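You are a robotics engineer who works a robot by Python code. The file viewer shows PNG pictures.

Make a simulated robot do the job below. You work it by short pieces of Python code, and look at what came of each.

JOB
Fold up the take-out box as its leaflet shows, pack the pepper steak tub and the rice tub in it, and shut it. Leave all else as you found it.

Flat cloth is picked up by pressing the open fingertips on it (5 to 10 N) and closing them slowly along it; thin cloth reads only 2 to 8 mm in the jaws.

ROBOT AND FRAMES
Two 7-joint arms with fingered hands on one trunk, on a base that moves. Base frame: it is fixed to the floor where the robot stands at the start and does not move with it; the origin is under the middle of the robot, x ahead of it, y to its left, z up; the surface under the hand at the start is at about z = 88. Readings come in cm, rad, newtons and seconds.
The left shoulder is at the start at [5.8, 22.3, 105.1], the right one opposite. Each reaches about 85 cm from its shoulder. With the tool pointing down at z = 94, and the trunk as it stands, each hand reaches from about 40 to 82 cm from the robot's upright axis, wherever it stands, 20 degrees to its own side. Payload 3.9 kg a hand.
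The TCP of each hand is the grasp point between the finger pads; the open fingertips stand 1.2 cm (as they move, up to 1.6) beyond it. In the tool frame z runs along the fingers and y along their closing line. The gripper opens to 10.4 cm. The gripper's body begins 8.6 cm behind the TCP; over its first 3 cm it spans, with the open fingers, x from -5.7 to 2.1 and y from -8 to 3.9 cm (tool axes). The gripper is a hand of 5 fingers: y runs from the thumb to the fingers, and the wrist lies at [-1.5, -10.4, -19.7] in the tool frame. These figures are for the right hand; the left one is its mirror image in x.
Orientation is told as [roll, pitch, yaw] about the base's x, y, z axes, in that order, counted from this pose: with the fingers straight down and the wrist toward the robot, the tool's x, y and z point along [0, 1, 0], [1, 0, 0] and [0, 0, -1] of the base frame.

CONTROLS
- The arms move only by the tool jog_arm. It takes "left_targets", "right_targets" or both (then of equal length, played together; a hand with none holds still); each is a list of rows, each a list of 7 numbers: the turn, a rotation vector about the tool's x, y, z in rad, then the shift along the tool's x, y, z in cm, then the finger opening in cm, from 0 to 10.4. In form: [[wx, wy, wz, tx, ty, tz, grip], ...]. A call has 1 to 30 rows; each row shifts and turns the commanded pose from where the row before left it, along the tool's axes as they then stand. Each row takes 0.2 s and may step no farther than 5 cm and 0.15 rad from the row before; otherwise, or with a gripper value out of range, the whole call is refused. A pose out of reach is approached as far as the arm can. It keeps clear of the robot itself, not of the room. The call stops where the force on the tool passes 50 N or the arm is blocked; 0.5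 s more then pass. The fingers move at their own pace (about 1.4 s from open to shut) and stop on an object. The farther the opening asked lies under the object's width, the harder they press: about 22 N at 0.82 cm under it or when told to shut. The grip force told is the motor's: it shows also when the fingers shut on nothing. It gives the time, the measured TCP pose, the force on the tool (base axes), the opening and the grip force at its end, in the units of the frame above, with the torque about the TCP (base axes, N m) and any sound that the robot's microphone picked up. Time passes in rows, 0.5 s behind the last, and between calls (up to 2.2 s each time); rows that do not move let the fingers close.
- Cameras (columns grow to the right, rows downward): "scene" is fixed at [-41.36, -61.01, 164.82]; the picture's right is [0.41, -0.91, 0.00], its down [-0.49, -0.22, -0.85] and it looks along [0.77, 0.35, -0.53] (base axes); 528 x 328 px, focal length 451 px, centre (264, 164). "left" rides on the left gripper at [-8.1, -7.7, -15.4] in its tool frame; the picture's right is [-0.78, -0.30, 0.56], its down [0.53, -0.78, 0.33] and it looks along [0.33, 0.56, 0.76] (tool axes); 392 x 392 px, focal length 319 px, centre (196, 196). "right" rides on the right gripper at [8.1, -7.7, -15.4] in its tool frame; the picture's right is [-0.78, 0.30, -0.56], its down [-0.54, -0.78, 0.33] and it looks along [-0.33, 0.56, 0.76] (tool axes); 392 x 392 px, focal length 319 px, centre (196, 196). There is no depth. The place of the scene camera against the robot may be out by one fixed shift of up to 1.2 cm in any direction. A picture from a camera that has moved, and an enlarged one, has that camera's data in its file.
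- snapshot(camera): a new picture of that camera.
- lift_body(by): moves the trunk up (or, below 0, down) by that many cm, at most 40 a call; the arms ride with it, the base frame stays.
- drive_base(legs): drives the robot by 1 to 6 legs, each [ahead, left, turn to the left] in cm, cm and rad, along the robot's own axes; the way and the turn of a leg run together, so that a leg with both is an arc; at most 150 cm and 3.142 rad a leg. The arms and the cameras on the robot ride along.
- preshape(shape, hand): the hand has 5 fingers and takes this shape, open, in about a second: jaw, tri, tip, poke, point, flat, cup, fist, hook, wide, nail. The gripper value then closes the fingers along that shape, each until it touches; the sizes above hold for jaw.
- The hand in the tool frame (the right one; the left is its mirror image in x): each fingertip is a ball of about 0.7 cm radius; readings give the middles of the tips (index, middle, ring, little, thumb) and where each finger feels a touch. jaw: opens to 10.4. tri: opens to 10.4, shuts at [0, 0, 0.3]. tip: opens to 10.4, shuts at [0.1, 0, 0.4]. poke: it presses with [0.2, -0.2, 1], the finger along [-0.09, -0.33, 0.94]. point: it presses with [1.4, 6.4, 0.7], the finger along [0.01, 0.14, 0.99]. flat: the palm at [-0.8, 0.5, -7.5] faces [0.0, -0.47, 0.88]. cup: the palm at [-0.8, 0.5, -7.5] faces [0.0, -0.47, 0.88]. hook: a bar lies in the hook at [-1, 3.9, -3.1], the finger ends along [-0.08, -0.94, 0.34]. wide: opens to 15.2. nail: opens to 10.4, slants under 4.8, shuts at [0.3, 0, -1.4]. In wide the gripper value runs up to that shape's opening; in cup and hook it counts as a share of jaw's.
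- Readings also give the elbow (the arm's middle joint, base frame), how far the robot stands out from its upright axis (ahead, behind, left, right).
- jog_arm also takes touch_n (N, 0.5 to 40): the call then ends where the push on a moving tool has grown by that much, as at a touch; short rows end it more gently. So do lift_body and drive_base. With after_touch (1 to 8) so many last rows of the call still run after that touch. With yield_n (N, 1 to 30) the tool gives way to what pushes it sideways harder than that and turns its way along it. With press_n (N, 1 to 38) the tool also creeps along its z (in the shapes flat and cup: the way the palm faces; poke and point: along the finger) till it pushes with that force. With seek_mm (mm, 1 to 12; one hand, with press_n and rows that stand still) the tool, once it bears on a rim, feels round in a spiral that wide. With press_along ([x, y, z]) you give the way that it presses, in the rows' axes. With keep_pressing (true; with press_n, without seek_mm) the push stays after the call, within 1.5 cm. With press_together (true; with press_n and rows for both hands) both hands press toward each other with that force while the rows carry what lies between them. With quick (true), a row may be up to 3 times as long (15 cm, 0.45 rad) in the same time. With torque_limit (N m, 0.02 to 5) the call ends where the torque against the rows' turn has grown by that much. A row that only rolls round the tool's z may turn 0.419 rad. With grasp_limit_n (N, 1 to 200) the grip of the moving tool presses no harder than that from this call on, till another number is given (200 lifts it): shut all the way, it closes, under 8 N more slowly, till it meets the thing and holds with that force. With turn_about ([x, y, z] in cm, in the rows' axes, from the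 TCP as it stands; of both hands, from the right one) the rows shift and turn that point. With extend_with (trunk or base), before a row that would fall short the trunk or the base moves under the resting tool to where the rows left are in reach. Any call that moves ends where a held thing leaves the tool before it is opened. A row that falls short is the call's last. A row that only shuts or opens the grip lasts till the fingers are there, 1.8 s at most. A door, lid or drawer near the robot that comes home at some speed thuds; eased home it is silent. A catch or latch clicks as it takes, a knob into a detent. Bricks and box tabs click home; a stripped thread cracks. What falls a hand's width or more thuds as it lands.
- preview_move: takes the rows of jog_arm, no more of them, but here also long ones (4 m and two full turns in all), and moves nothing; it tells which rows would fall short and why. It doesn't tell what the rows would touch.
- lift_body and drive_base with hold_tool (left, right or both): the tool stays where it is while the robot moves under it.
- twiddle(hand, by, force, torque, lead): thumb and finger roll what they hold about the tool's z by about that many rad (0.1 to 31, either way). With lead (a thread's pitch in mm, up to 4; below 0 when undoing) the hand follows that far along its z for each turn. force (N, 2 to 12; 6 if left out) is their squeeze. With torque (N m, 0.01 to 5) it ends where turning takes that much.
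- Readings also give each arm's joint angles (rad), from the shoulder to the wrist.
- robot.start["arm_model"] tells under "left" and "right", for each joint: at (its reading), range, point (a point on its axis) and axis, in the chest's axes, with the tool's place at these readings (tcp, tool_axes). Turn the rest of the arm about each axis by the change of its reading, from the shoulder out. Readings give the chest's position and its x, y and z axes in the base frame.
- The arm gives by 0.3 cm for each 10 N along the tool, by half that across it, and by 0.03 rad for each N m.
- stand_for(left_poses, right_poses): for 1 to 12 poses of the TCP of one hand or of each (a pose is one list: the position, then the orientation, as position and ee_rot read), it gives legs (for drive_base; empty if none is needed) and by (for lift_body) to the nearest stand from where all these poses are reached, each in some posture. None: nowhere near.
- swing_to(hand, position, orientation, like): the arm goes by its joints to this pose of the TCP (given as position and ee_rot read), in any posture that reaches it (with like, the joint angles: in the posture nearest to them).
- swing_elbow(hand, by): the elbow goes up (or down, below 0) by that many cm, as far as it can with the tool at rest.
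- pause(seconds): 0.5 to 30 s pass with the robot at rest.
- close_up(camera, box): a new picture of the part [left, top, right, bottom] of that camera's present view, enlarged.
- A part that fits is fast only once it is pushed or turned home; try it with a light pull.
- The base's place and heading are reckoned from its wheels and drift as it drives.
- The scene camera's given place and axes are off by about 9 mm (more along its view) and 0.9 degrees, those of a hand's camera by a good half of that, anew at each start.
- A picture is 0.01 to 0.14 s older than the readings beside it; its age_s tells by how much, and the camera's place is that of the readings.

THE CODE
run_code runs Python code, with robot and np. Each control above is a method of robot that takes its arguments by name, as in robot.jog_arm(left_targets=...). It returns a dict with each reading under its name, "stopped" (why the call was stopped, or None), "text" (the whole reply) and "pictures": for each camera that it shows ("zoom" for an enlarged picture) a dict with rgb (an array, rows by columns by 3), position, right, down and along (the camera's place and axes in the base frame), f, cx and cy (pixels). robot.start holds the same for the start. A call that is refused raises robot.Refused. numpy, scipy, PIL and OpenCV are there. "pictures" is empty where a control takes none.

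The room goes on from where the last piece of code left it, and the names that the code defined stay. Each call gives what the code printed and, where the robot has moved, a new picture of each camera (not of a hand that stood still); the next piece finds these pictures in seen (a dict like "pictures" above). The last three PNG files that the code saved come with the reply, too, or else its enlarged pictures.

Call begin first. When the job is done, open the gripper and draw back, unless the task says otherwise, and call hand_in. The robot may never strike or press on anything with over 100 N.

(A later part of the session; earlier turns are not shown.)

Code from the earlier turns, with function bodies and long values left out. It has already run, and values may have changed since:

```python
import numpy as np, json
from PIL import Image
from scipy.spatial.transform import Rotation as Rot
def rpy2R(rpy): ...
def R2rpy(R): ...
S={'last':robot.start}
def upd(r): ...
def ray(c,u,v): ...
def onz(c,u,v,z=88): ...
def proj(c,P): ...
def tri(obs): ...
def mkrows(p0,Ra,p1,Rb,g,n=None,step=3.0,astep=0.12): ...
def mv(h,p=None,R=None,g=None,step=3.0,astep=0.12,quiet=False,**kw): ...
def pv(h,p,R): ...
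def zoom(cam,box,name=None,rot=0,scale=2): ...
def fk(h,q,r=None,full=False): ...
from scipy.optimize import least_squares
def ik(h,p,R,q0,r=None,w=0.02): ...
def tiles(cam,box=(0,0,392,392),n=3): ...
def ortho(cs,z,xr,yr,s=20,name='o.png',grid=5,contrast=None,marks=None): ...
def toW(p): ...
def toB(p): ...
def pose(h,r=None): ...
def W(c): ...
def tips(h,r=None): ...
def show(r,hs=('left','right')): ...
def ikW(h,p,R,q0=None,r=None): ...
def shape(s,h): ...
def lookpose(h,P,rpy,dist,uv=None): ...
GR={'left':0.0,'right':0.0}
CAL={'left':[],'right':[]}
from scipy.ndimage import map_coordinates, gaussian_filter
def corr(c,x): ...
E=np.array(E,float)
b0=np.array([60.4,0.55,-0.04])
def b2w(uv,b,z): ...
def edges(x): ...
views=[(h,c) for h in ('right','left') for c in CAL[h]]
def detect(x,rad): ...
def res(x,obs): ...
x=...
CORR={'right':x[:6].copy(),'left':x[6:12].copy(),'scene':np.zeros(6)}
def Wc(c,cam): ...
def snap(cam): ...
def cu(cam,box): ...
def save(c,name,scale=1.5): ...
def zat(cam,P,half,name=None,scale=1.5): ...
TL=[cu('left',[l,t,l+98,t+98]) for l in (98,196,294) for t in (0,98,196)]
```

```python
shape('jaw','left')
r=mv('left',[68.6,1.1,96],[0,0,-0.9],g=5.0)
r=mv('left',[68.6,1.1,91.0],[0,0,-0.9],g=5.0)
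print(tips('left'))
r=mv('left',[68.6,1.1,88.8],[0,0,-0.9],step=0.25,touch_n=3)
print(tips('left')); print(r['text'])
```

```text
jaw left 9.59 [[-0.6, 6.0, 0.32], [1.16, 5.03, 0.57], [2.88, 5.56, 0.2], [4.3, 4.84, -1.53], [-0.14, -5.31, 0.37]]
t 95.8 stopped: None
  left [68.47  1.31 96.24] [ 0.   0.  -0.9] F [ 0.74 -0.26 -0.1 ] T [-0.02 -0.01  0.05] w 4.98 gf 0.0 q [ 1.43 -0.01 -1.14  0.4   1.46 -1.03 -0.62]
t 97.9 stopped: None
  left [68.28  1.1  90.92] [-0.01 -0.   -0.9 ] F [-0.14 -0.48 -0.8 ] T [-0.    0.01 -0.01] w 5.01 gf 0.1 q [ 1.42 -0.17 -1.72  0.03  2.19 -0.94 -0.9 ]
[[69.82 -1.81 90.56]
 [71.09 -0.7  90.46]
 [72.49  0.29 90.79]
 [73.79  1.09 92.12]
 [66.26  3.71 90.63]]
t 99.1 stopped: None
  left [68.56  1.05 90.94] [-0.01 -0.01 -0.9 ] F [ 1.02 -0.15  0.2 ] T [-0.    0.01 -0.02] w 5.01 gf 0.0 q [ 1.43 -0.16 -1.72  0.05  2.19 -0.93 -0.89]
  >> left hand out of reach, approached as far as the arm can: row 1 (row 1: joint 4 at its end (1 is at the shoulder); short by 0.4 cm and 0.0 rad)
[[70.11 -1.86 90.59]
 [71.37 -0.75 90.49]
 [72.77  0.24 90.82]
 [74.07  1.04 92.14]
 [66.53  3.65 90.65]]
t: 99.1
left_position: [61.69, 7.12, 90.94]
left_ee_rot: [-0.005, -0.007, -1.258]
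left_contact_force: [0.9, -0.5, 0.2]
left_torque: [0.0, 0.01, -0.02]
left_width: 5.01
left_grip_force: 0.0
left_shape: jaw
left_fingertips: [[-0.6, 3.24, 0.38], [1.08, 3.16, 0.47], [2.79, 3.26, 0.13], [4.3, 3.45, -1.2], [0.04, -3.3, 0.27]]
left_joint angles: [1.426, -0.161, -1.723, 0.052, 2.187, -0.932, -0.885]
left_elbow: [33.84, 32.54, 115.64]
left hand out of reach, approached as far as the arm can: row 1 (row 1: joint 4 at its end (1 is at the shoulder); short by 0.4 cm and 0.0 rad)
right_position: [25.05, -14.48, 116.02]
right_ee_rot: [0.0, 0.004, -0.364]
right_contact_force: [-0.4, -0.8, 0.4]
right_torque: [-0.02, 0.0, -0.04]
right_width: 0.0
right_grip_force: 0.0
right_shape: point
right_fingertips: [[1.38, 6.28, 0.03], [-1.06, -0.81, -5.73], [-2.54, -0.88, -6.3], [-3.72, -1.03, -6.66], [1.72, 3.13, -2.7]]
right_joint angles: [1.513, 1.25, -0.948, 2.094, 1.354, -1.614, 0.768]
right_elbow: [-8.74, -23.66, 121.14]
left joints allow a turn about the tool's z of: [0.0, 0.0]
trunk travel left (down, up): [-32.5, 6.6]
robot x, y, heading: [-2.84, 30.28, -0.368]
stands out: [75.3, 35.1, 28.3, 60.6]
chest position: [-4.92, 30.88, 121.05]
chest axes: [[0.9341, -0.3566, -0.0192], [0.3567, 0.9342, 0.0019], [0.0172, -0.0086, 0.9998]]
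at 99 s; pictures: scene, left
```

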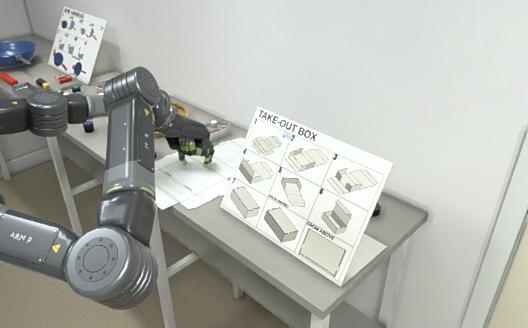

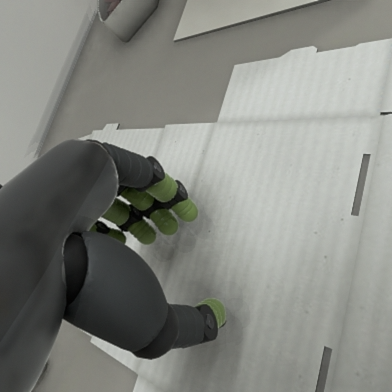

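```python
def fake(z):
    r=dict(S['last']); a=np.interp(z,[90,105.67,121.05,128],[0.33,0.169,0.018,0.0]); dx=np.interp(z,[90,105.67,121.05,128],[6,2.46,-1.9,-2.5])
    x,y,hd=r['robot x, y, heading']; Rz=Rot.from_euler('z',hd).as_matrix()
    r['chest position']=np.array([x,y,0])+Rz@np.array([dx,0,z]); r['chest axes']=(Rz@Rot.from_euler('y',a).as_matrix()).T
    return r
def attip(P,rpy,t):
    R=rpy2R(rpy) if np.shape(rpy)==(3,) else rpy
    return np.array(P,float)-R@np.array(t)
FL={'right':np.array([-1.09,10.43,-1.67]),'left':np.array([1.09,10.43,-1.67])}
def chk(h,p,o,r=None,q0=None):
    q,e=ikW(h,p,o,q0,r); P,RR,pts=fk(h,q,r,True); print('  ',h,np.array(p),q,round(e,2),'elb',toW(pts[3]),'wr',toW(pts[5])); return q
for z in (106,111,116):
    print(z); r=fake(z)
    chk('left',[68.6,1.1,89.4],[0,0,-0.9],r,[1.5,.4,-1.2,1.3,1.4,-1.4,0])
    chk('left',[56.3,1.1,89.4],[0,0,-0.9],r,[1.5,.4,-1.2,1.3,1.4,-1.4,0])
    for yaw in (0.8,1.1):
        o=[0,-0.9,yaw]
        chk('right',attip([49.3,-13.5,87],o,FL['right']),o,r)
```

```text
106
   left [68.6  1.1 89.4] [ 1.62  0.2  -1.14  0.91  1.38 -1.19 -0.26] 0.0 elb [ 38.69  26.63 102.45] wr [ 63.27  10.21 109.13]
   left [56.3  1.1 89.4] [ 1.51  0.45 -1.13  1.62  1.25 -1.28  0.19] 0.0 elb [36.06 34.74 99.43] wr [ 50.97  10.21 109.13]
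   right [ 44.91 -16.45  77.79] [ 0.47  1.22 -0.98  2.06  1.01  0.34 -0.07] 0.0 elb [ 10.58 -52.63  93.64] wr [ 30.69 -33.24  81.87]
   right [ 45.98 -17.62  77.79] [ 1.07  1.23 -1.54  1.81  0.41  0.64  0.65] 0.0 elb [ 15.92 -52.58  97.45] wr [ 37.35 -37.85  81.87]
111
   left [68.6  1.1 89.4] [ 1.51  0.15 -1.16  0.8   1.38 -1.1  -0.35] 0.0 elb [ 37.21  25.25 105.6 ] wr [ 63.27  10.21 109.13]
   left [56.3  1.1 89.4] [ 1.39  0.45 -1.18  1.56  1.2  -1.17  0.14] 0.0 elb [ 34.22  34.55 102.41] wr [ 50.97  10.21 109.13]
   right [ 44.91 -16.45  77.79] [ 0.47  1.12 -1.09  1.88  0.86  0.42  0.03] 0.0 elb [ 10.72 -51.1   96.05] wr [ 30.69 -33.24  81.87]
   right [ 45.98 -17.62  77.79] [ 0.96  1.11 -1.56  1.62  0.42  0.72  0.59] 0.0 elb [ 16.62 -50.86  99.75] wr [ 37.35 -37.85  81.87]
116
   left [68.6  1.1 89.4] [ 1.41  0.08 -1.16  0.6   1.41 -1.01 -0.5 ] 0.0 elb [ 35.65  22.67 109.17] wr [ 63.27  10.21 109.13]
   left [56.3  1.1 89.4] [ 1.28  0.43 -1.23  1.47  1.18 -1.07  0.08] 0.0 elb [ 32.45  33.93 105.59] wr [ 50.97  10.21 109.13]
   right [ 44.91 -16.45  77.79] [ 0.47  1.01 -1.19  1.68  0.76  0.52  0.1 ] 0.0 elb [ 11.11 -49.16  98.66] wr [ 30.69 -33.24  81.87]
   right [ 45.98 -17.62  77.79] [ 0.86  0.98 -1.58  1.41  0.42  0.83  0.56] 0.0 elb [ 17.21 -48.5  101.86] wr [ 37.35 -37.85  81.87]
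at 99 s; pictures: none, as the robot has not moved
```

```python
r=mv('left',[67,1.5,95],[0,0,-0.9])
r=upd(robot.lift_body(by=-10,hold_tool='both')); show(r); print(r['chest position'],r['chest axes'])
r=mv('left',[68.6,1.1,91.0],[0,0,-0.9],g=5.0)
r=mv('left',[68.6,1.1,88.6],[0,0,-0.9],step=0.2,touch_n=3)
print(tips('left'))
```

```text
t 100.8 stopped: None
  left [66.93  1.47 94.97] [ 0.   0.  -0.9] F [-0.02 -0.22  0.  ] T [0.02 0.02 0.03] w 5.01 gf 0.1 q [ 1.58  0.11 -1.87  0.64  2.12 -0.79 -0.53]
t 103.1 stopped: None
  left [66.82  1.43 95.15] [ 0.01  0.   -0.9 ] F [ 0.33 -0.3   0.1 ] T [ 0.03  0.03 -0.03] w 5.01 gf 0.1 q [ 1.87  0.22 -1.87  0.9   2.07 -0.88 -0.33]
  right [ 42.01 -32.09 116.07] [ 0.  0. -0.] F [ 0.27  0.42 -0.4 ] T [ 0.01 -0.04  0.02] w 0.0 gf 0.1 q [ 1.82  1.11 -0.83  1.95  1.47 -1.91  0.73]
[-2.62, 30.23, 111.1] [[0.9296, -0.3548, -0.0998], [0.3567, 0.9342, 0.0014], [0.0928, -0.0369, 0.995]]
t 104.0 stopped: None
  left [68.53  1.17 90.8 ] [-0.01  0.01 -0.9 ] F [-0.8   0.13 -0.8 ] T [-0.   -0.04  0.01] w 5.01 gf 0.0 q [ 1.76  0.15 -1.82  0.74  2.07 -0.87 -0.43]
t 106.6 stopped: stopped in row 11 (left hand): the force on the tool changed by as much as was asked; the commanded pose now lies on the row's line, as far along as the tool got
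  left [68.8   1.14 89.38] [ 0.  -0.  -0.9] F [0.69 0.15 1.2 ] T [-0.03 -0.04  0.04] w 5.03 gf 0.1 q [ 1.73  0.14 -1.82  0.73  2.05 -0.85 -0.44]
  >> left_touch: [[-0.97, 3.37, 1.22], -, -, -, -]
[[70.34 -1.77 89.01]
 [71.61 -0.67 88.93]
 [73.01  0.32 89.28]
 [74.3   1.11 90.61]
 [66.78  3.75 89.09]]
at 107 s; pictures: scene, left
```

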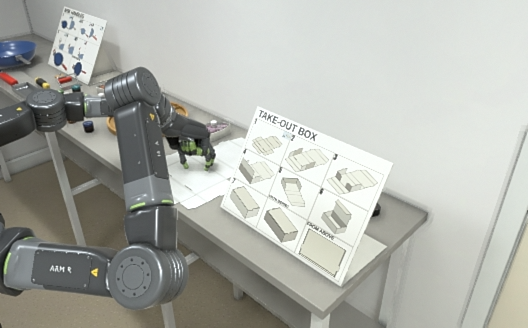

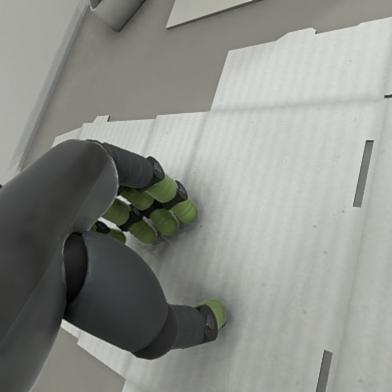

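```python
def still(h,n=4,**kw):
    r=upd(robot.jog_arm(**{h+'_targets':[[0,0,0,0,0,0,GR[h]]]*n},**kw)); return r
r=still('left',6,press_n=6); show(r,('left',))
p,R=pose('left')
r=mv('left',[56.46,1.58,p[2]],[0,0,-0.851],step=0.6,press_n=6,keep_pressing=True)
print(tips('left'))
```

```text
t 108.4 stopped: None
  left [68.82  1.13 89.37] [ 0.  -0.  -0.9] F [-0.54  0.87  6.5 ] T [0.11 0.11 0.01] w 4.96 gf 0.1 q [ 1.73  0.14 -1.81  0.72  2.05 -0.85 -0.44]
  >> left_mean force: [-0.19, 0.75, 5.31]
  >> left_touch: [[-0.98, 3.4, 1.15], [0.65, 2.98, 1.22], -, -, [-0.43, -3.59, 1.25]]
  >> right_mean force: [-0.05, -0.12, 0.16]
t 113.0 stopped: None
  left [56.51  1.53 89.44] [ 0.01 -0.   -0.85] F [ 1.77 -0.72  6.1 ] T [-0.07 -0.07  0.  ] w 4.99 gf 0.1 q [ 1.95  0.42 -2.04  1.55  1.66 -0.6   0.3 ]
  >> left_still pressing with: 6
  >> left_touch: [[-0.97, 3.34, 1.16], [0.69, 3.09, 1.19], -, -, [-0.21, -3.55, 1.17]]
[[58.21 -1.3  89.07]
 [59.42 -0.13 88.99]
 [60.77  0.93 89.34]
 [62.01  1.79 90.68]
 [54.36  4.03 89.16]]
at 113 s; pictures: scene, left
```

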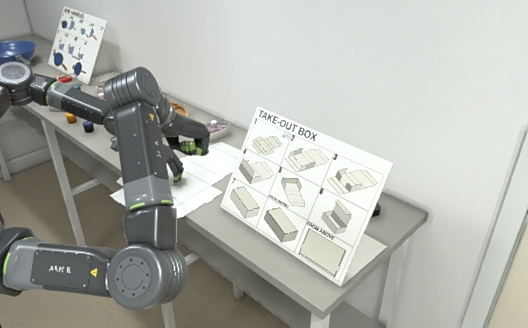

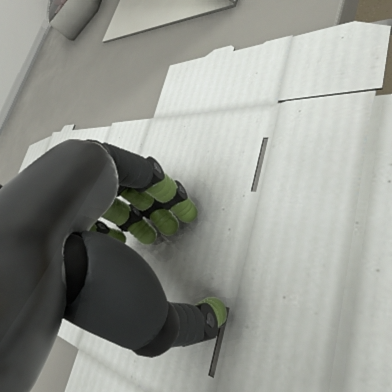

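```python
o=ortho([snap('left')],88.2,(38,90),(-25,20),s=16,name='a.png')
z=zat('scene',[60,0,88],50,'b.png',2)
```

```text
at 113 s; pictures: a.png, b.png
```

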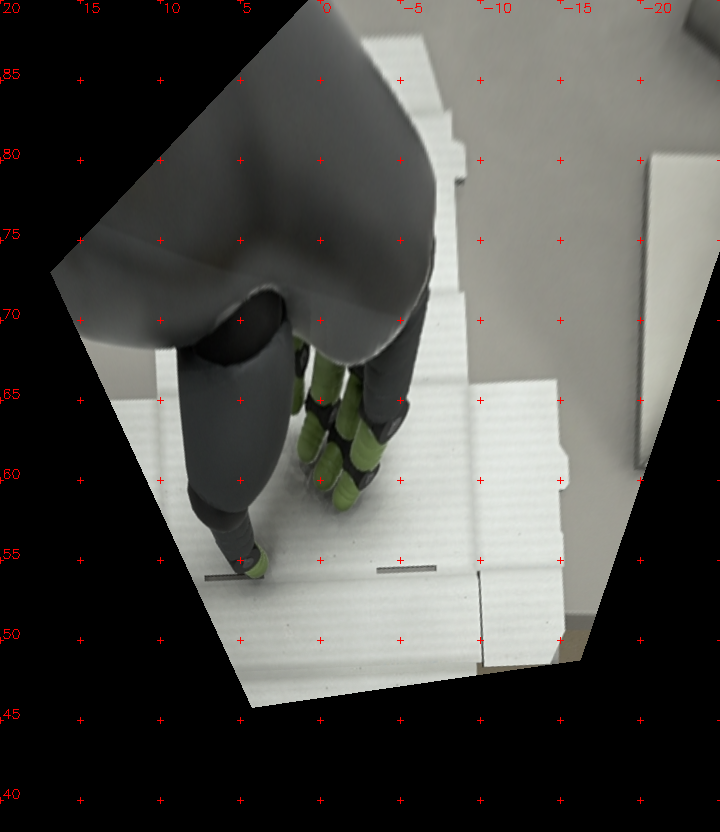

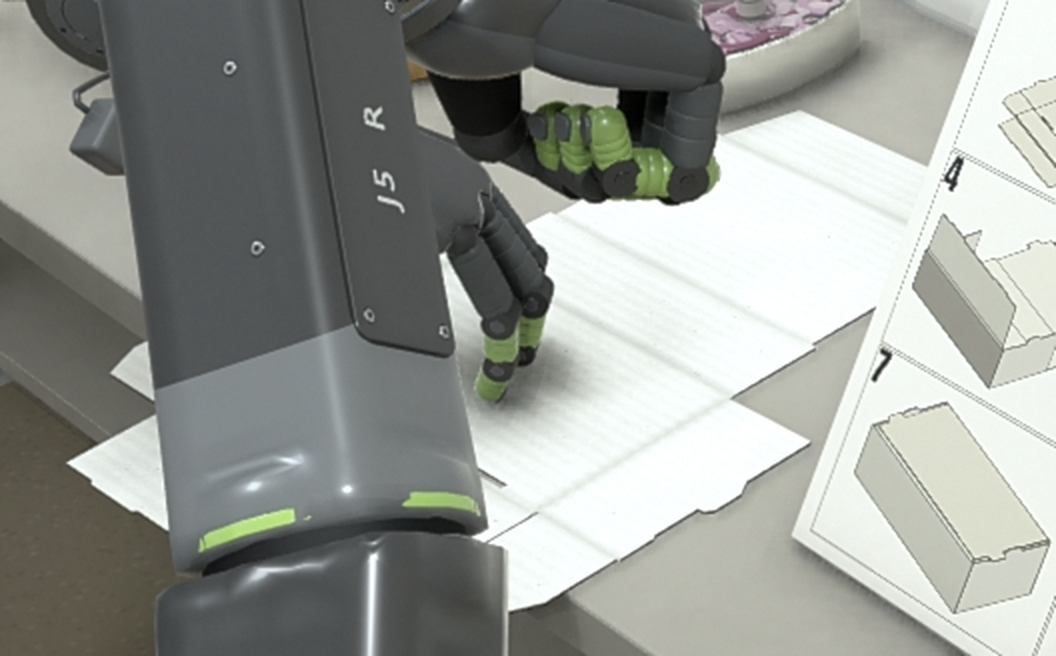

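```python
p,R=pose('left')
r=mv('left',p+[-2,2,9])
shape('flat','left')
o=[0,-0.15,-0.6]
r=mv('left',attip([62.3,1.5,92],o,FL['left']),o)
print(tips('left'))
def down(h): return [float(v) for v in pose(h)[1].T@np.array([0,0,-1.])]
p,R=pose('left')
r=mv('left',p+[0,0,-3.8],step=0.25,touch_n=2.5)
print(tips('left'))
r=still('left',8,press_n=5,press_along=down('left')); show(r,('left',)); print(tips('left'))
```

```text
t 114.7 stopped: None
  left [54.49  3.54 97.88] [ 0.    0.   -0.85] F [-0.02  0.63  0.5 ] T [-0.02  0.02  0.02] w 5.05 gf 0.0 q [ 2.12  0.51 -1.97  1.64  1.8  -0.75  0.24]
flat left 9.61 [[-1.06, 9.2, -1.95], [1.13, 10.01, -1.29], [3.26, 9.1, -1.7], [5.45, 7.01, -3.1], [-4.53, 5.32, -4.64]]
t 116.9 stopped: None
  left [53.39  6.32 89.02] [-0.   -0.15 -0.6 ] F [0.08 0.35 0.1 ] T [-0.02 -0.02  0.04] w 9.61 gf 0.0 q [ 2.    0.64 -2.1   1.91  0.98 -0.6   1.07]
[[60.21  0.09 92.87]
 [62.38  1.36 92.63]
 [62.8   3.69 92.8 ]
 [62.06  6.95 93.32]
 [55.19  0.2  94.53]]
t 120.7 stopped: None
  left [53.39  6.38 85.24] [-0.   -0.15 -0.61] F [-0.62 -1.19  0.7 ] T [-0.06 -0.07 -0.01] w 9.61 gf 0.1 q [ 1.87  0.63 -2.09  1.87  0.83 -0.59  1.13]
  >> left_touch: [-, [1.18, 10.62, -1.3], -, -, -]
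[[60.2   0.13 89.08]
 [62.38  1.4  88.84]
 [62.8   3.72 89.02]
 [62.07  6.98 89.53]
 [55.18  0.25 90.74]]
t 122.8 stopped: None
  left [53.43  6.22 84.88] [ 0.   -0.16 -0.61] F [-0.62 -0.34  5.  ] T [-0.21 -0.42 -0.03] w 9.61 gf 0.0 q [ 1.84  0.64 -2.07  1.87  0.78 -0.59  1.15]
  >> left_mean force: [0.08, -0.02, 2.91]
  >> left_touch: [-, [1.07, 10.69, -1.55], -, -, -]
  >> right_mean force: [0.13, -0.03, 0.03]
[[60.18  0.01 88.88]
 [62.57  1.18 88.73]
 [62.92  3.61 88.9 ]
 [62.05  6.86 89.31]
 [55.14  0.13 90.46]]
at 123 s; pictures: scene, left
```

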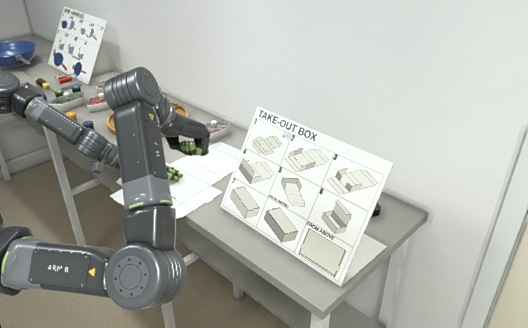

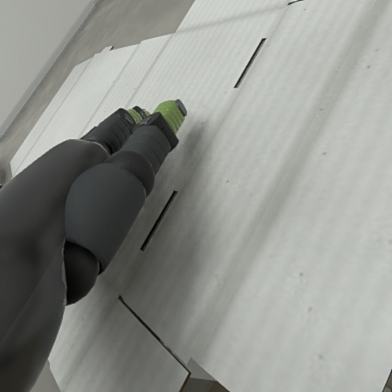

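```python
r=still('left',6,press_n=7,press_along=down('left')); show(r,('left',))
p,R=pose('left')
r=mv('left',p+[-6.0,-0.1,0],step=0.4,press_n=7,press_along=down('left'),keep_pressing=True)
print(tips('left'))
o=ortho([snap('left')],88.2,(32,80),(-25,20),s=16,name='a.png')
```

```text
t 124.6 stopped: None
  left [53.53  6.2  84.69] [ 0.   -0.17 -0.61] F [0.32 0.01 6.7 ] T [-0.33 -0.59  0.02] w 9.61 gf 0.1 q [ 1.83  0.64 -2.06  1.88  0.76 -0.6   1.16]
  >> left_mean force: [0.17, -0.08, 5.96]
  >> left_touch: [-, [1.09, 10.6, -1.58], [3.27, 9.64, -1.81], -, -]
  >> right_mean force: [-0.04, 0.1, 0.01]
t 128.3 stopped: None
  left [47.62  6.08 84.9 ] [ 0.   -0.18 -0.6 ] F [ 1.93 -0.02  7.  ] T [-0.35 -0.56  0.14] w 9.61 gf 0.1 q [ 1.78  0.72 -2.01  2.1   0.62 -0.77  1.28]
  >> left_still pressing with: 7
  >> left_touch: [-, [1.13, 10.49, -1.44], -, -, -]
[[54.39 -0.05 89.  ]
 [56.59  1.26 88.65]
 [57.08  3.65 88.9 ]
 [56.18  6.82 89.41]
 [49.33  0.04 90.53]]
at 128 s; pictures: scene, left, a.png
```

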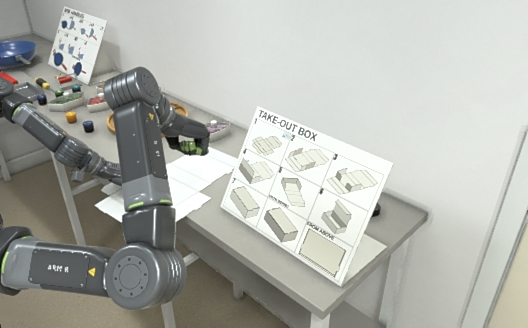

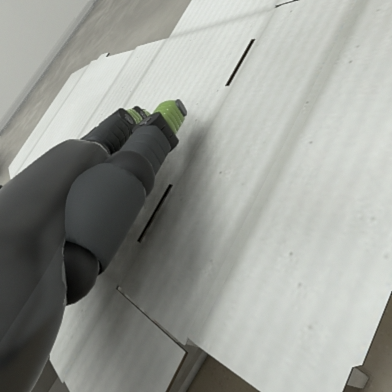

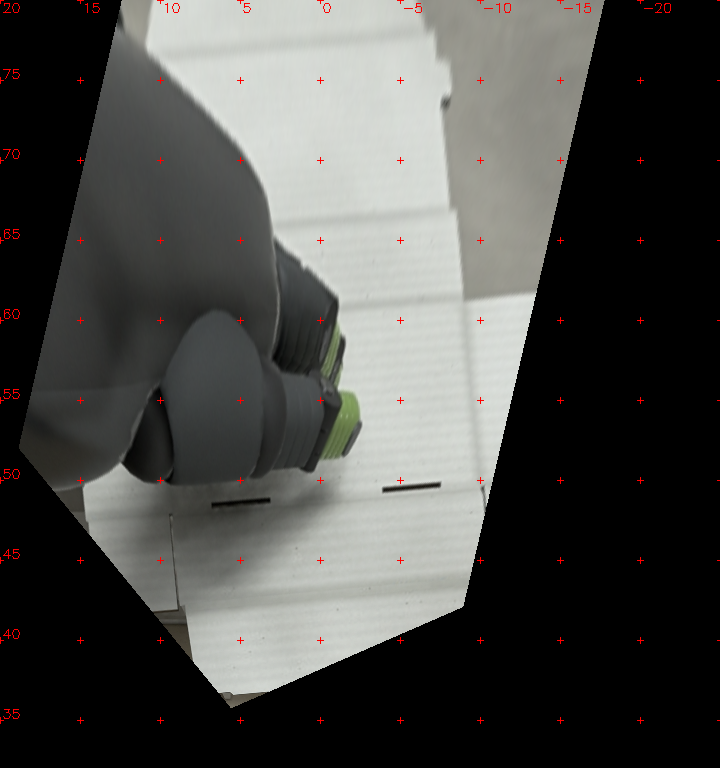

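```python
shape('flat','right')
o=[0,-0.1,0.5]
r=mv('right',attip([50,-16,103],o,FL['right']),o)
r=mv('right',attip([57.0,-12,90.3],o,FL['right']),o)
print(tips('right'))
p,R=pose('right')
r=mv('right',p+[0,0,-2.2],step=0.2,touch_n=2.5)
r=still('right',6,press_n=5,press_along=down('right')); show(r)
p,R=pose('right')
r=mv('right',p+[-1.5,0,0],step=0.15,press_n=5,press_along=down('right')); show(r)
p,R=pose('right')
r=mv('right',p+[-3,-2,6])
o=ortho([snap('left')],88.2,(32,80),(-25,20),s=16,name='a.png')
o=ortho([snap('right')],88.2,(32,80),(-25,20),s=16,name='b.png')
```

```text
flat right 9.62 [[1.21, 9.51, -2.33], [-1.09, 9.98, -1.31], [-3.18, 8.9, -1.55], [-5.55, 6.81, -2.89], [4.23, 5.56, -4.75]]
t 131.8 stopped: None
  right [ 40.48 -19.84 100.18] [-0.  -0.1  0.5] F [ 0.55 -0.33  0.  ] T [0.   0.   0.01] w 9.62 gf 0.1 q [ 1.43  1.2  -0.97  2.35  1.34 -1.3   0.64]
  >> left_still pressing with: 7
  >> left_touch: [-, [1.11, 10.69, -1.45], -, -, -]
t 133.2 stopped: None
  right [ 47.62 -15.88  87.75] [-0.  -0.1  0.5] F [-0.46  0.36 -0.5 ] T [ 0.03 -0.03  0.  ] w 9.62 gf 0.1 q [ 1.18  0.98 -1.14  2.14  0.93 -1.11  0.65]
  >> left_still pressing with: 7
  >> left_touch: [-, [1.0, 10.54, -1.52], -, -, -]
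[[ 55.13 -10.28  91.08]
 [ 57.23 -11.85  90.68]
 [ 57.5  -14.18  91.18]
 [ 56.51 -17.27  92.07]
 [ 50.13  -9.85  92.94]]
t 136.2 stopped: None
  right [ 47.55 -15.87  85.59] [-0.  -0.1  0.5] F [0.06 0.98 0.9 ] T [ 0.08 -0.07  0.  ] w 9.62 gf 0.0 q [ 1.13  0.98 -1.16  2.13  0.86 -1.07  0.66]
  >> left_still pressing with: 7
  >> left_touch: [-, [1.06, 10.45, -1.46], -, -, -]
  >> right_touch: [-, [-1.05, 10.59, -1.49], -, -, -]
t 137.9 stopped: None
  left [47.46  6.12 84.96] [ 0.   -0.17 -0.6 ] F [ 1.67 -0.76  7.3 ] T [-0.31 -0.57  0.05] w 9.61 gf 0.1 q [ 1.79  0.72 -2.01  2.11  0.62 -0.77  1.28]
  right [ 47.68 -16.04  85.41] [-0.01 -0.12  0.5 ] F [-0.09 -0.04  3.8 ] T [ 0.19 -0.39  0.04] w 9.62 gf 0.0 q [ 1.12  0.99 -1.16  2.13  0.84 -1.05  0.67]
  >> left_mean force: [1.43, -0.37, 6.37]
  >> left_still pressing with: 7
  >> left_touch: [-, [1.06, 10.47, -1.53], -, -, -]
  >> right_mean force: [-0.29, 0.17, 3.04]
  >> right_touch: [-, [-1.04, 10.73, -1.62], -, -, -]
t 140.3 stopped: None
  right [ 46.22 -16.01  85.43] [-0.   -0.12  0.5 ] F [ 3.03 -0.68  4.7 ] T [ 0.2  -0.44 -0.1 ] w 9.62 gf 0.2 q [ 1.1   1.01 -1.15  2.19  0.82 -1.06  0.7 ]
  >> left_still pressing with: 7
  >> left_touch: [-, [1.09, 10.55, -1.51], -, -, -]
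  >> right_touch: [-, [-1.12, 10.48, -1.5], -, -, -]
t 140.3 stopped: None
  left [47.49  6.08 84.99] [ 0.   -0.18 -0.6 ] F [ 1.19 -0.62  7.2 ] T [-0.33 -0.54  0.02] w 9.61 gf 0.1 q [ 1.8   0.72 -2.01  2.11  0.62 -0.77  1.28]
  right [ 46.22 -16.01  85.43] [-0.   -0.12  0.5 ] F [ 3.03 -0.68  4.7 ] T [ 0.2  -0.44 -0.1 ] w 9.62 gf 0.2 q [ 1.1   1.01 -1.15  2.19  0.82 -1.06  0.7 ]
  >> left_still pressing with: 7
  >> left_touch: [-, [1.09, 10.55, -1.51], -, -, -]
  >> right_touch: [-, [-1.12, 10.48, -1.5], -, -, -]
t 141.5 stopped: None
  right [ 43.14 -17.94  91.32] [-0.  -0.1  0.5] F [0.01 0.54 0.1 ] T [ 0.02 -0.05  0.  ] w 9.62 gf 0.0 q [ 1.2   1.12 -1.06  2.31  1.02 -1.16  0.68]
  >> left_still pressing with: 7
  >> left_touch: [-, [1.1, 10.49, -1.41], -, -, -]
at 141 s; pictures: scene, right, a.png, b.png
```

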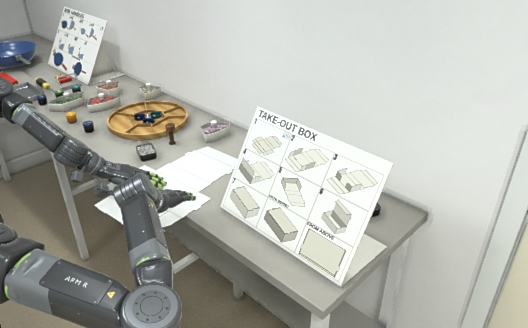

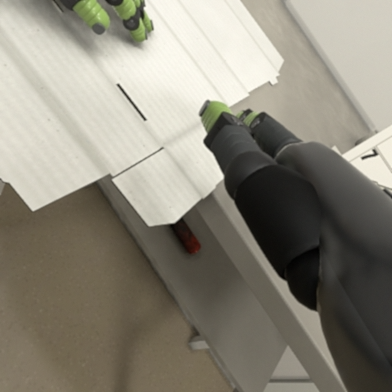

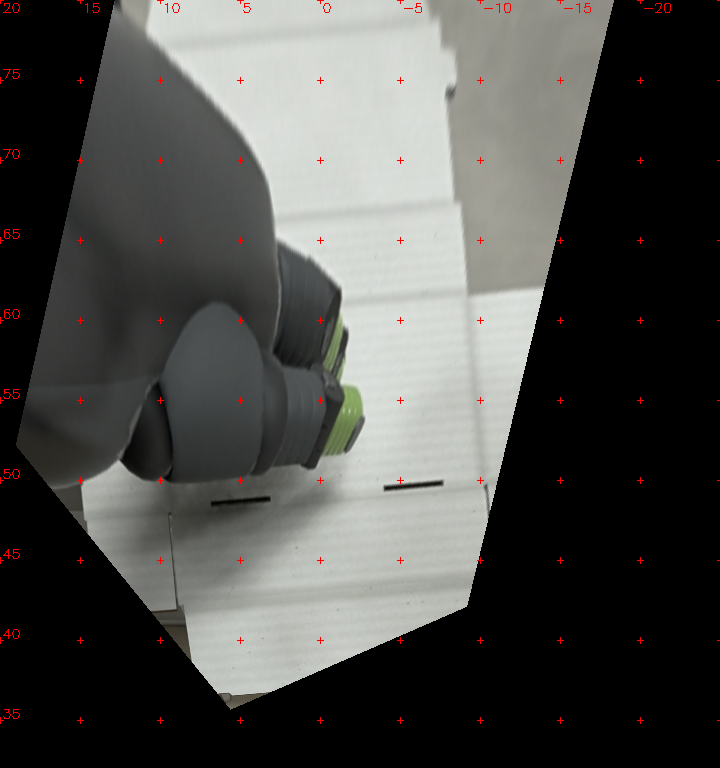

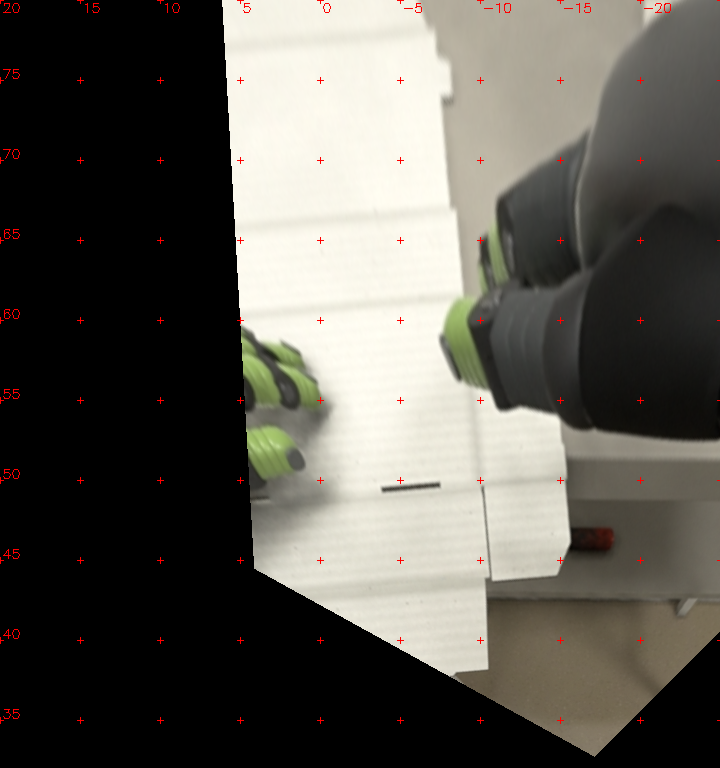

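```python
r=still('left',10,press_n=2,press_along=down('left'),keep_pressing=True); show(r,('left',))
o=[0,-0.1,0.5]
r=mv('right',attip([57.0,-12,89.6],o,FL['right']),o)
p,R=pose('right')
r=mv('right',p+[0,0,-1.6],step=0.2,touch_n=2.5)
r=still('right',8,press_n=6,press_along=down('right')); show(r)
p,R=pose('right')
r=mv('right',p+[-1.6,0,0],step=0.15,press_n=6,press_along=down('right')); show(r)
p,R=pose('right')
r=mv('right',p+[-3,-2,6])
o=ortho([snap('right')],88.2,(32,80),(-25,20),s=16,name='b.png')
```

```text
t 144.0 stopped: None
  left [47.47  6.16 85.17] [ 0.   -0.16 -0.6 ] F [ 1.33 -0.14  2.6 ] T [-0.14 -0.18  0.03] w 9.61 gf 0.0 q [ 1.81  0.72 -2.01  2.11  0.67 -0.77  1.26]
  >> left_mean force: [0.76, -0.47, 4.03]
  >> left_still pressing with: 2
  >> left_touch: [-, [1.14, 10.38, -1.28], -, -, -]
  >> right_mean force: [-0.09, -0.07, 0.24]
t 145.1 stopped: None
  right [ 47.37 -16.02  86.79] [ 0.  -0.1  0.5] F [-0.29  0.21  0.1 ] T [ 0.01 -0.02 -0.01] w 9.62 gf 0.0 q [ 1.13  0.99 -1.12  2.15  0.9  -1.1   0.65]
  >> left_still pressing with: 2
  >> left_touch: [-, [1.01, 10.56, -1.37], -, -, -]
t 147.4 stopped: stopped in row 8 (right hand): the force on the tool changed by as much as was asked; the commanded pose now lies on the row's line, as far along as the tool got
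  right [ 47.43 -16.03  85.52] [ 0.   -0.11  0.5 ] F [ 0.16 -0.15  0.7 ] T [ 0.06 -0.1  -0.01] w 9.62 gf 0.1 q [ 1.1   0.98 -1.13  2.14  0.86 -1.07  0.65]
  >> left_still pressing with: 2
  >> left_touch: [-, [1.07, 10.52, -1.32], -, -, -]
  >> right_touch: [-, [-1.1, 10.6, -1.52], -, -, -]
t 149.6 stopped: None
  left [47.39  6.13 85.09] [ 0.   -0.15 -0.6 ] F [ 1.05 -0.24  2.  ] T [-0.09 -0.13  0.  ] w 9.61 gf 0.0 q [ 1.81  0.72 -2.01  2.11  0.67 -0.77  1.25]
  right [ 47.5  -15.88  85.38] [ 0.   -0.12  0.5 ] F [-0.82 -0.09  5.9 ] T [ 0.26 -0.51 -0.02] w 9.62 gf 0.0 q [ 1.09  0.99 -1.13  2.14  0.84 -1.05  0.66]
  >> left_mean force: [0.08, -0.09, 1.43]
  >> left_still pressing with: 2
  >> left_touch: [-, [0.96, 10.55, -1.46], -, -, -]
  >> right_mean force: [-0.84, -0.22, 4.17]
  >> right_touch: [-, [-1.06, 10.76, -1.59], -, -, -]
t 152.3 stopped: None
  right [ 46.06 -15.96  85.33] [ 0.   -0.12  0.5 ] F [3.99 0.75 6.8 ] T [ 0.27 -0.51 -0.11] w 9.62 gf 0.0 q [ 1.07  1.01 -1.12  2.2   0.81 -1.06  0.69]
  >> left_still pressing with: 2
  >> left_touch: [-, [1.07, 10.48, -1.42], -, -, -]
  >> right_touch: [-, [-0.94, 10.56, -1.57], -, -, -]
t 152.3 stopped: None
  left [47.42  6.14 85.08] [ 0.   -0.15 -0.61] F [-0.41 -1.76  2.3 ] T [-0.07 -0.15 -0.07] w 9.61 gf 0.0 q [ 1.81  0.72 -2.01  2.11  0.67 -0.77  1.25]
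  right [ 46.06 -15.96  85.33] [ 0.   -0.12  0.5 ] F [3.99 0.75 6.8 ] T [ 0.27 -0.51 -0.11] w 9.62 gf 0.0 q [ 1.07  1.01 -1.12  2.2   0.81 -1.06  0.69]
  >> left_still pressing with: 2
  >> left_touch: [-, [1.07, 10.48, -1.42], -, -, -]
  >> right_touch: [-, [-0.94, 10.56, -1.57], -, -, -]
t 153.5 stopped: None
  right [ 42.77 -17.96  91.15] [ 0.  -0.1  0.5] F [ 0.39 -0.18 -0.3 ] T [ 0.01 -0.02  0.01] w 9.62 gf 0.1 q [ 1.16  1.12 -1.04  2.32  1.01 -1.16  0.68]
  >> left_still pressing with: 2
  >> left_touch: [-, [1.07, 10.45, -1.39], -, -, -]
at 154 s; pictures: scene, right, b.png
```

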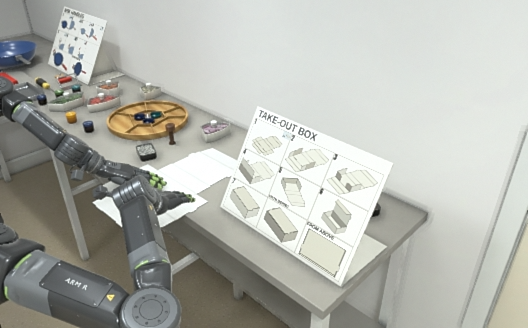

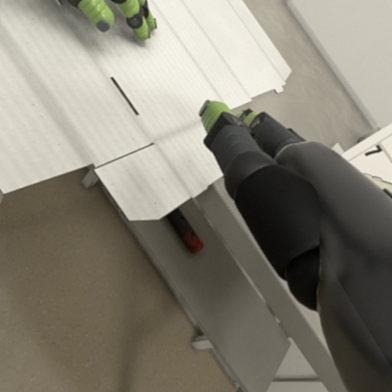

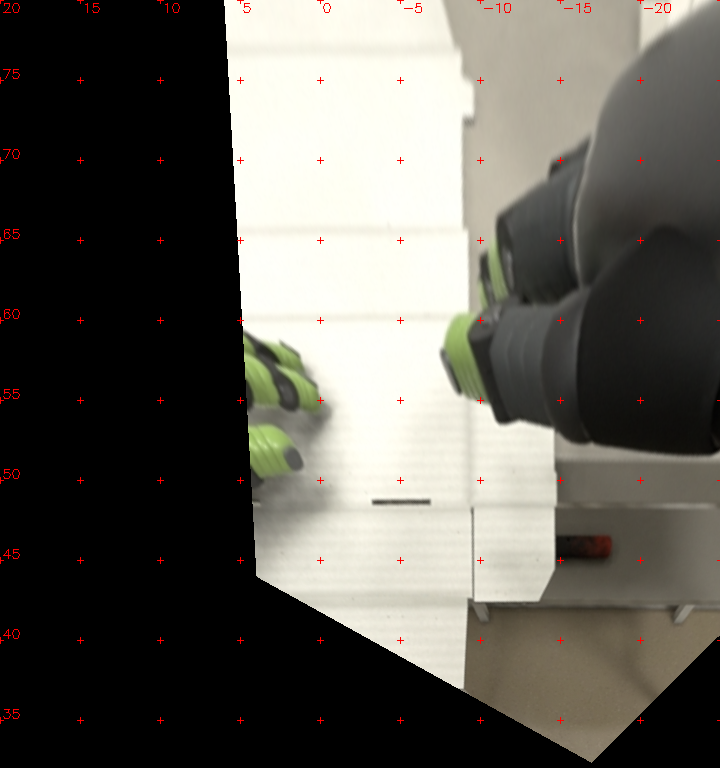

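```python
p,R=pose('left')
r=mv('left',p+[-1,2,9],quiet=True)
shape('jaw','left')
r=mv('left',[56.5,1.5,93],[0,0,-1.0],g=5.0,quiet=True)
r=mv('left',[56.5,1.5,90.2],[0,0,-1.0],quiet=True)
r=mv('left',[56.5,1.5,88.8],[0,0,-1.0],step=0.2,touch_n=2.5,quiet=True)
r=still('left',8,press_n=9,keep_pressing=True); show(r,('left',)); print(tips('left'))
oR=[-0.2,-0.3,0.7]
r=mv('right',attip([47.5,-19,93],oR,FL['right']),oR)
r=mv('right',attip([47.5,-19,86.0],oR,FL['right']),oR,step=1.5,touch_n=4)
print(tips('right'))
o=ortho([snap('left')],88.2,(32,80),(-25,20),s=16,name='a.png')
```

```text
jaw left 9.77 [[-0.64, 5.94, 0.36], [1.16, 6.34, 0.31], [2.77, 6.43, -0.21], [4.38, 5.97, -2.09], [-0.88, -5.17, 0.41]]
t 163.7 stopped: None
  left [56.38  1.52 89.36] [ 0. -0. -1.] F [ 0.3  -0.53  9.2 ] T [0.11 0.11 0.07] w 5.03 gf 0.1 q [ 1.87  0.44 -1.93  1.49  1.79 -0.67 -0.02]
  >> left_mean force: [-0.03, -0.09, 7.51]
  >> left_still pressing with: 9
  >> left_touch: [[-1.06, 3.37, 1.18], [0.71, 3.11, 1.17], -, -, [-0.42, -3.69, 1.16]]
  >> right_mean force: [-0.15, -0.07, 0.02]
[[57.55 -1.58 88.98]
 [59.01 -0.57 88.97]
 [60.48  0.22 89.29]
 [61.84  0.9  90.6 ]
 [54.63  4.35 89.06]]
t 164.9 stopped: None
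  right [ 39.76 -24.55  87.99] [-0.2 -0.3  0.7] F [-0.05 -0.44 -0.5 ] T [ 0.   -0.03 -0.02] w 9.62 gf 0.0 q [ 0.9   1.54 -1.09  2.44  0.68 -0.57  0.57]
  >> left_still pressing with: 9
  >> left_touch: [[-1.0, 3.38, 1.21], [0.72, 3.08, 1.2], -, -, [-0.27, -3.73, 1.22]]
t 168.2 stopped: None
  right [ 39.78 -24.39  81.21] [-0.2 -0.3  0.7] F [ 0.47 -0.68  0.1 ] T [ 0.    0.02 -0.01] w 9.62 gf 0.1 q [ 0.73  1.45 -1.16  2.35  0.31 -0.5   0.76]
  >> left_still pressing with: 9
  >> left_touch: [-, [0.8, 3.08, 1.25], -, -, [-0.43, -3.71, 1.17]]
[[ 45.14 -17.54  86.03]
 [ 47.46 -18.64  86.34]
 [ 47.96 -20.99  87.02]
 [ 47.22 -24.04  87.82]
 [ 39.82 -17.91  86.46]]
at 168 s; pictures: scene, right, left, a.png
```

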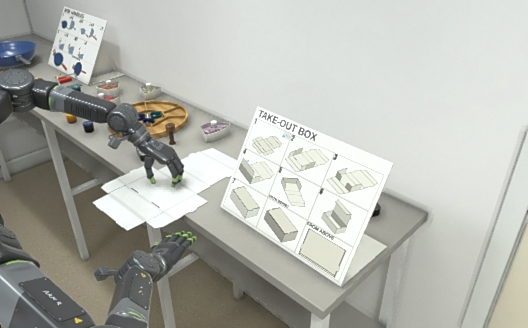

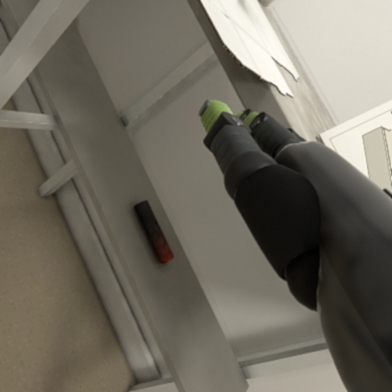

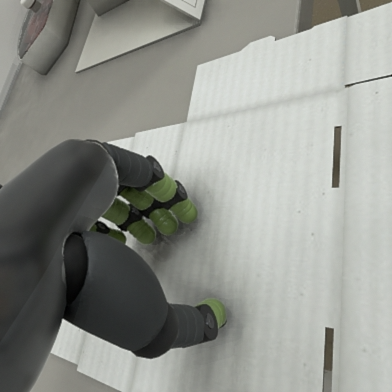

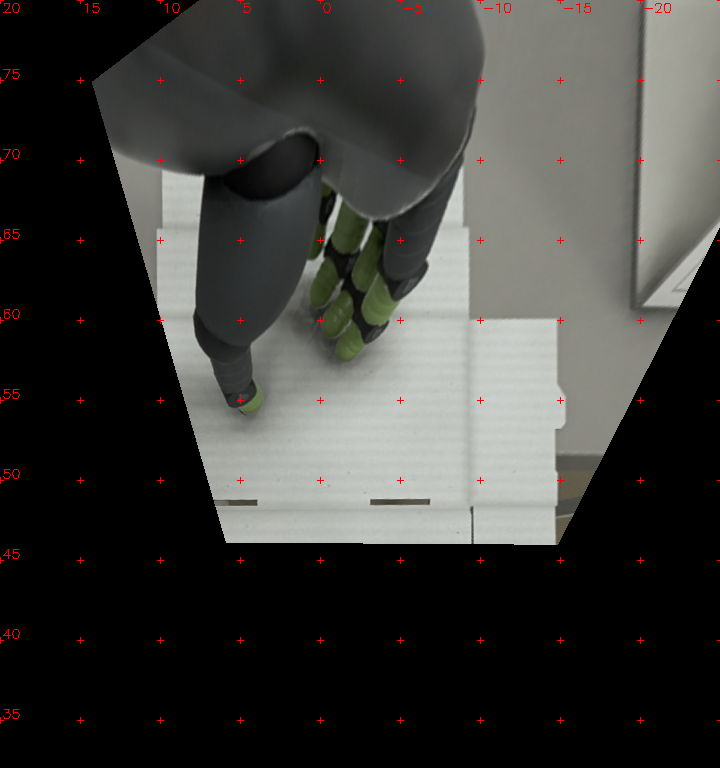

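```python
def path(h,wps,step=1.0,astep=0.08,g=None,quiet=False,**kw):
    # wps: list of (p,R/rpy[,g])
    p0,Ra=pose(h);rows=[]
    for w in wps:
        p1=np.array(w[0],float);Rb=rpy2R(w[1]) if np.shape(w[1])==(3,) else w[1]
        if len(w)>2: GR[h]=w[2]
        rows+=mkrows(p0,Ra,p1,Rb,GR[h],step=step,astep=astep);p0,Ra=p1,Rb
    while rows:
        r=upd(robot.jog_arm(**{h+'_targets':rows[:30]},**kw)); rows=rows[30:]
        if r['stopped'] or 'out of reach' in r['text']: break
    if not quiet: show(r,(h,))
    return r
FL={'right':np.array([-1.09,10.2,-1.45]),'left':np.array([1.09,10.2,-1.45])}
def sidept(X,Yc,sg,th,rad=4.0,off=0.9):
    t=np.radians(th); return np.array([X,Yc+sg*(rad*np.cos(t)+off*np.sin(t)),88.1+rad*np.sin(t)-off*np.cos(t)])
r=path('right',[(attip([49.2,-13.3,86.2],oR,FL['right']),oR)],touch_n=5); print(tips('right'))
r=path('right',[(attip(sidept(49.2,-9.4,-1,t),oR,FL['right']),oR) for t in (0,10,20,30,40,50)],step=0.5,touch_n=8); print(tips('right'))
z=zat('scene',[52,-5,90],36,'a.png',2)
```

```text
t 171.1 stopped: None
  right [ 41.71 -18.62  81.67] [-0.2  -0.3   0.69] F [-0.16  0.15  0.1 ] T [ 0.01 -0.04  0.  ] w 9.62 gf 0.1 q [ 0.82  1.23 -1.2   2.35  0.32 -0.73  0.75]
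  >> left_still pressing with: 9
  >> left_touch: [[-0.93, 3.42, 1.25], -, -, -, [-0.38, -3.71, 1.18]]
  >> right_touch: [-, [-1.07, 8.54, -5.06], -, -, -]
[[ 47.15 -11.84  86.5 ]
 [ 49.54 -13.05  86.74]
 [ 49.94 -15.32  87.47]
 [ 49.17 -18.36  88.26]
 [ 41.82 -12.16  86.95]]
t 174.2 stopped: None
  right [ 41.52 -18.18  85.95] [-0.2 -0.3  0.7] F [-0.55 -1.38 -1.9 ] T [-0.05  0.08 -0.06] w 9.62 gf 0.1 q [ 0.93  1.25 -1.15  2.42  0.5  -0.82  0.69]
  >> left_still pressing with: 9
  >> left_touch: [-, [0.83, 3.13, 1.17], -, -, [-0.35, -3.66, 1.19]]
  >> right_touch: [[1.64, 10.29, -2.07], -, -, -, -]
[[ 47.04 -11.66  90.58]
 [ 49.21 -12.69  90.72]
 [ 49.73 -14.81  91.73]
 [ 48.98 -17.86  92.53]
 [ 41.6  -11.7   91.2 ]]
at 175 s; pictures: scene, right, a.png
```

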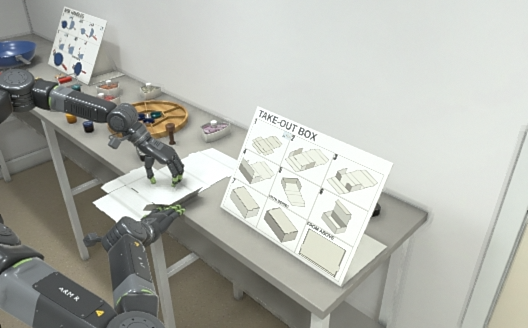

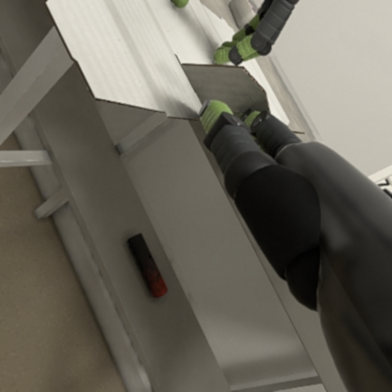

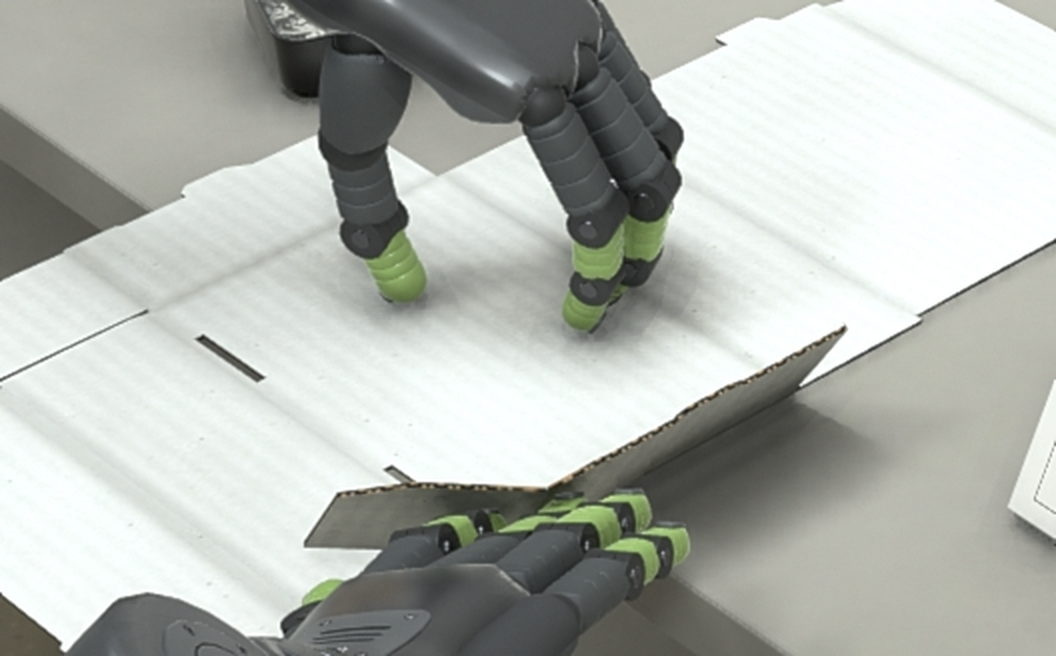

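```python
oR2=[-0.05,-0.25,1.1]
r=path('right',[(attip(sidept(49.2,-9.4,-1,50)+[0,-0.8,0],oR,FL['right']),oR),(attip(sidept(53.5,-9.4,-1,50)+[0,-0.8,0],oR2,FL['right']),oR2)],step=0.6,touch_n=6); print(tips('right'))
z=zat('scene',[52,-5,90],36,'a.png',1.5)
r=path('right',[(attip(sidept(53.5,-9.4,-1,t,off=1.0),oR2,FL['right']),oR2) for t in (50,60,70,80,90)],step=0.5,touch_n=8); print(tips('right'))
z=zat('scene',[52,-5,90],36,'b.png',1.5)
r=path('right',[(attip([52,-16,92],oR2,FL['right']),oR2)],step=1)
z=zat('scene',[52,-5,90],36,'c.png',1.5)
```

```text
t 179.4 stopped: None
  right [ 48.41 -21.22  86.42] [-0.06 -0.26  1.1 ] F [-0.65 -1.1  -1.1 ] T [ 0.02  0.02 -0.07] w 0.0 gf 0.0 q [ 1.16  1.17 -1.19  1.86  1.82 -0.73 -0.67]
  >> left_still pressing with: 9
  >> left_touch: [[-0.98, 3.44, 1.23], -, -, -, [-0.27, -3.65, 1.15]]
  >> right_touch: [[1.57, 10.41, -2.36], -, -, -, -]
[[ 51.13 -12.86  91.09]
 [ 53.62 -13.21  90.49]
 [ 55.15 -14.77  91.45]
 [ 55.88 -17.86  92.08]
 [ 46.47 -15.45  92.13]]
t 181.8 stopped: None
  right [ 48.28 -18.34  88.3 ] [-0.05 -0.25  1.1 ] F [-0.36 -0.46  0.  ] T [ 0.    0.   -0.04] w 0.0 gf 0.0 q [ 1.25  1.13 -1.24  1.92  1.74 -0.74 -0.51]
  >> left_still pressing with: 9
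  >> left_touch: [[-1.07, 3.34, 1.2], [0.7, 3.17, 1.22], -, -, [-0.35, -3.75, 1.09]]
  >> right_touch: [[1.59, 10.41, -2.36], -, -, -, -]
[[ 51.04  -9.95  92.92]
 [ 53.52 -10.31  92.3 ]
 [ 55.06 -11.87  93.25]
 [ 55.79 -14.95  93.89]
 [ 46.39 -12.55  94.  ]]
t 183.6 stopped: None
  right [ 46.81 -24.21  88.04] [-0.05 -0.25  1.1 ] F [-0.04  0.09  0.  ] T [-0.02  0.02 -0.02] w 9.62 gf 0.0 q [ 1.17  1.27 -1.17  1.9   1.92 -0.76 -0.74]
  >> left_still pressing with: 9
  >> left_touch: [[-0.86, 3.3, 1.23], -, -, -, [-0.38, -3.82, 1.2]]
at 184 s; pictures: scene, right, a.png, b.png, c.png
```

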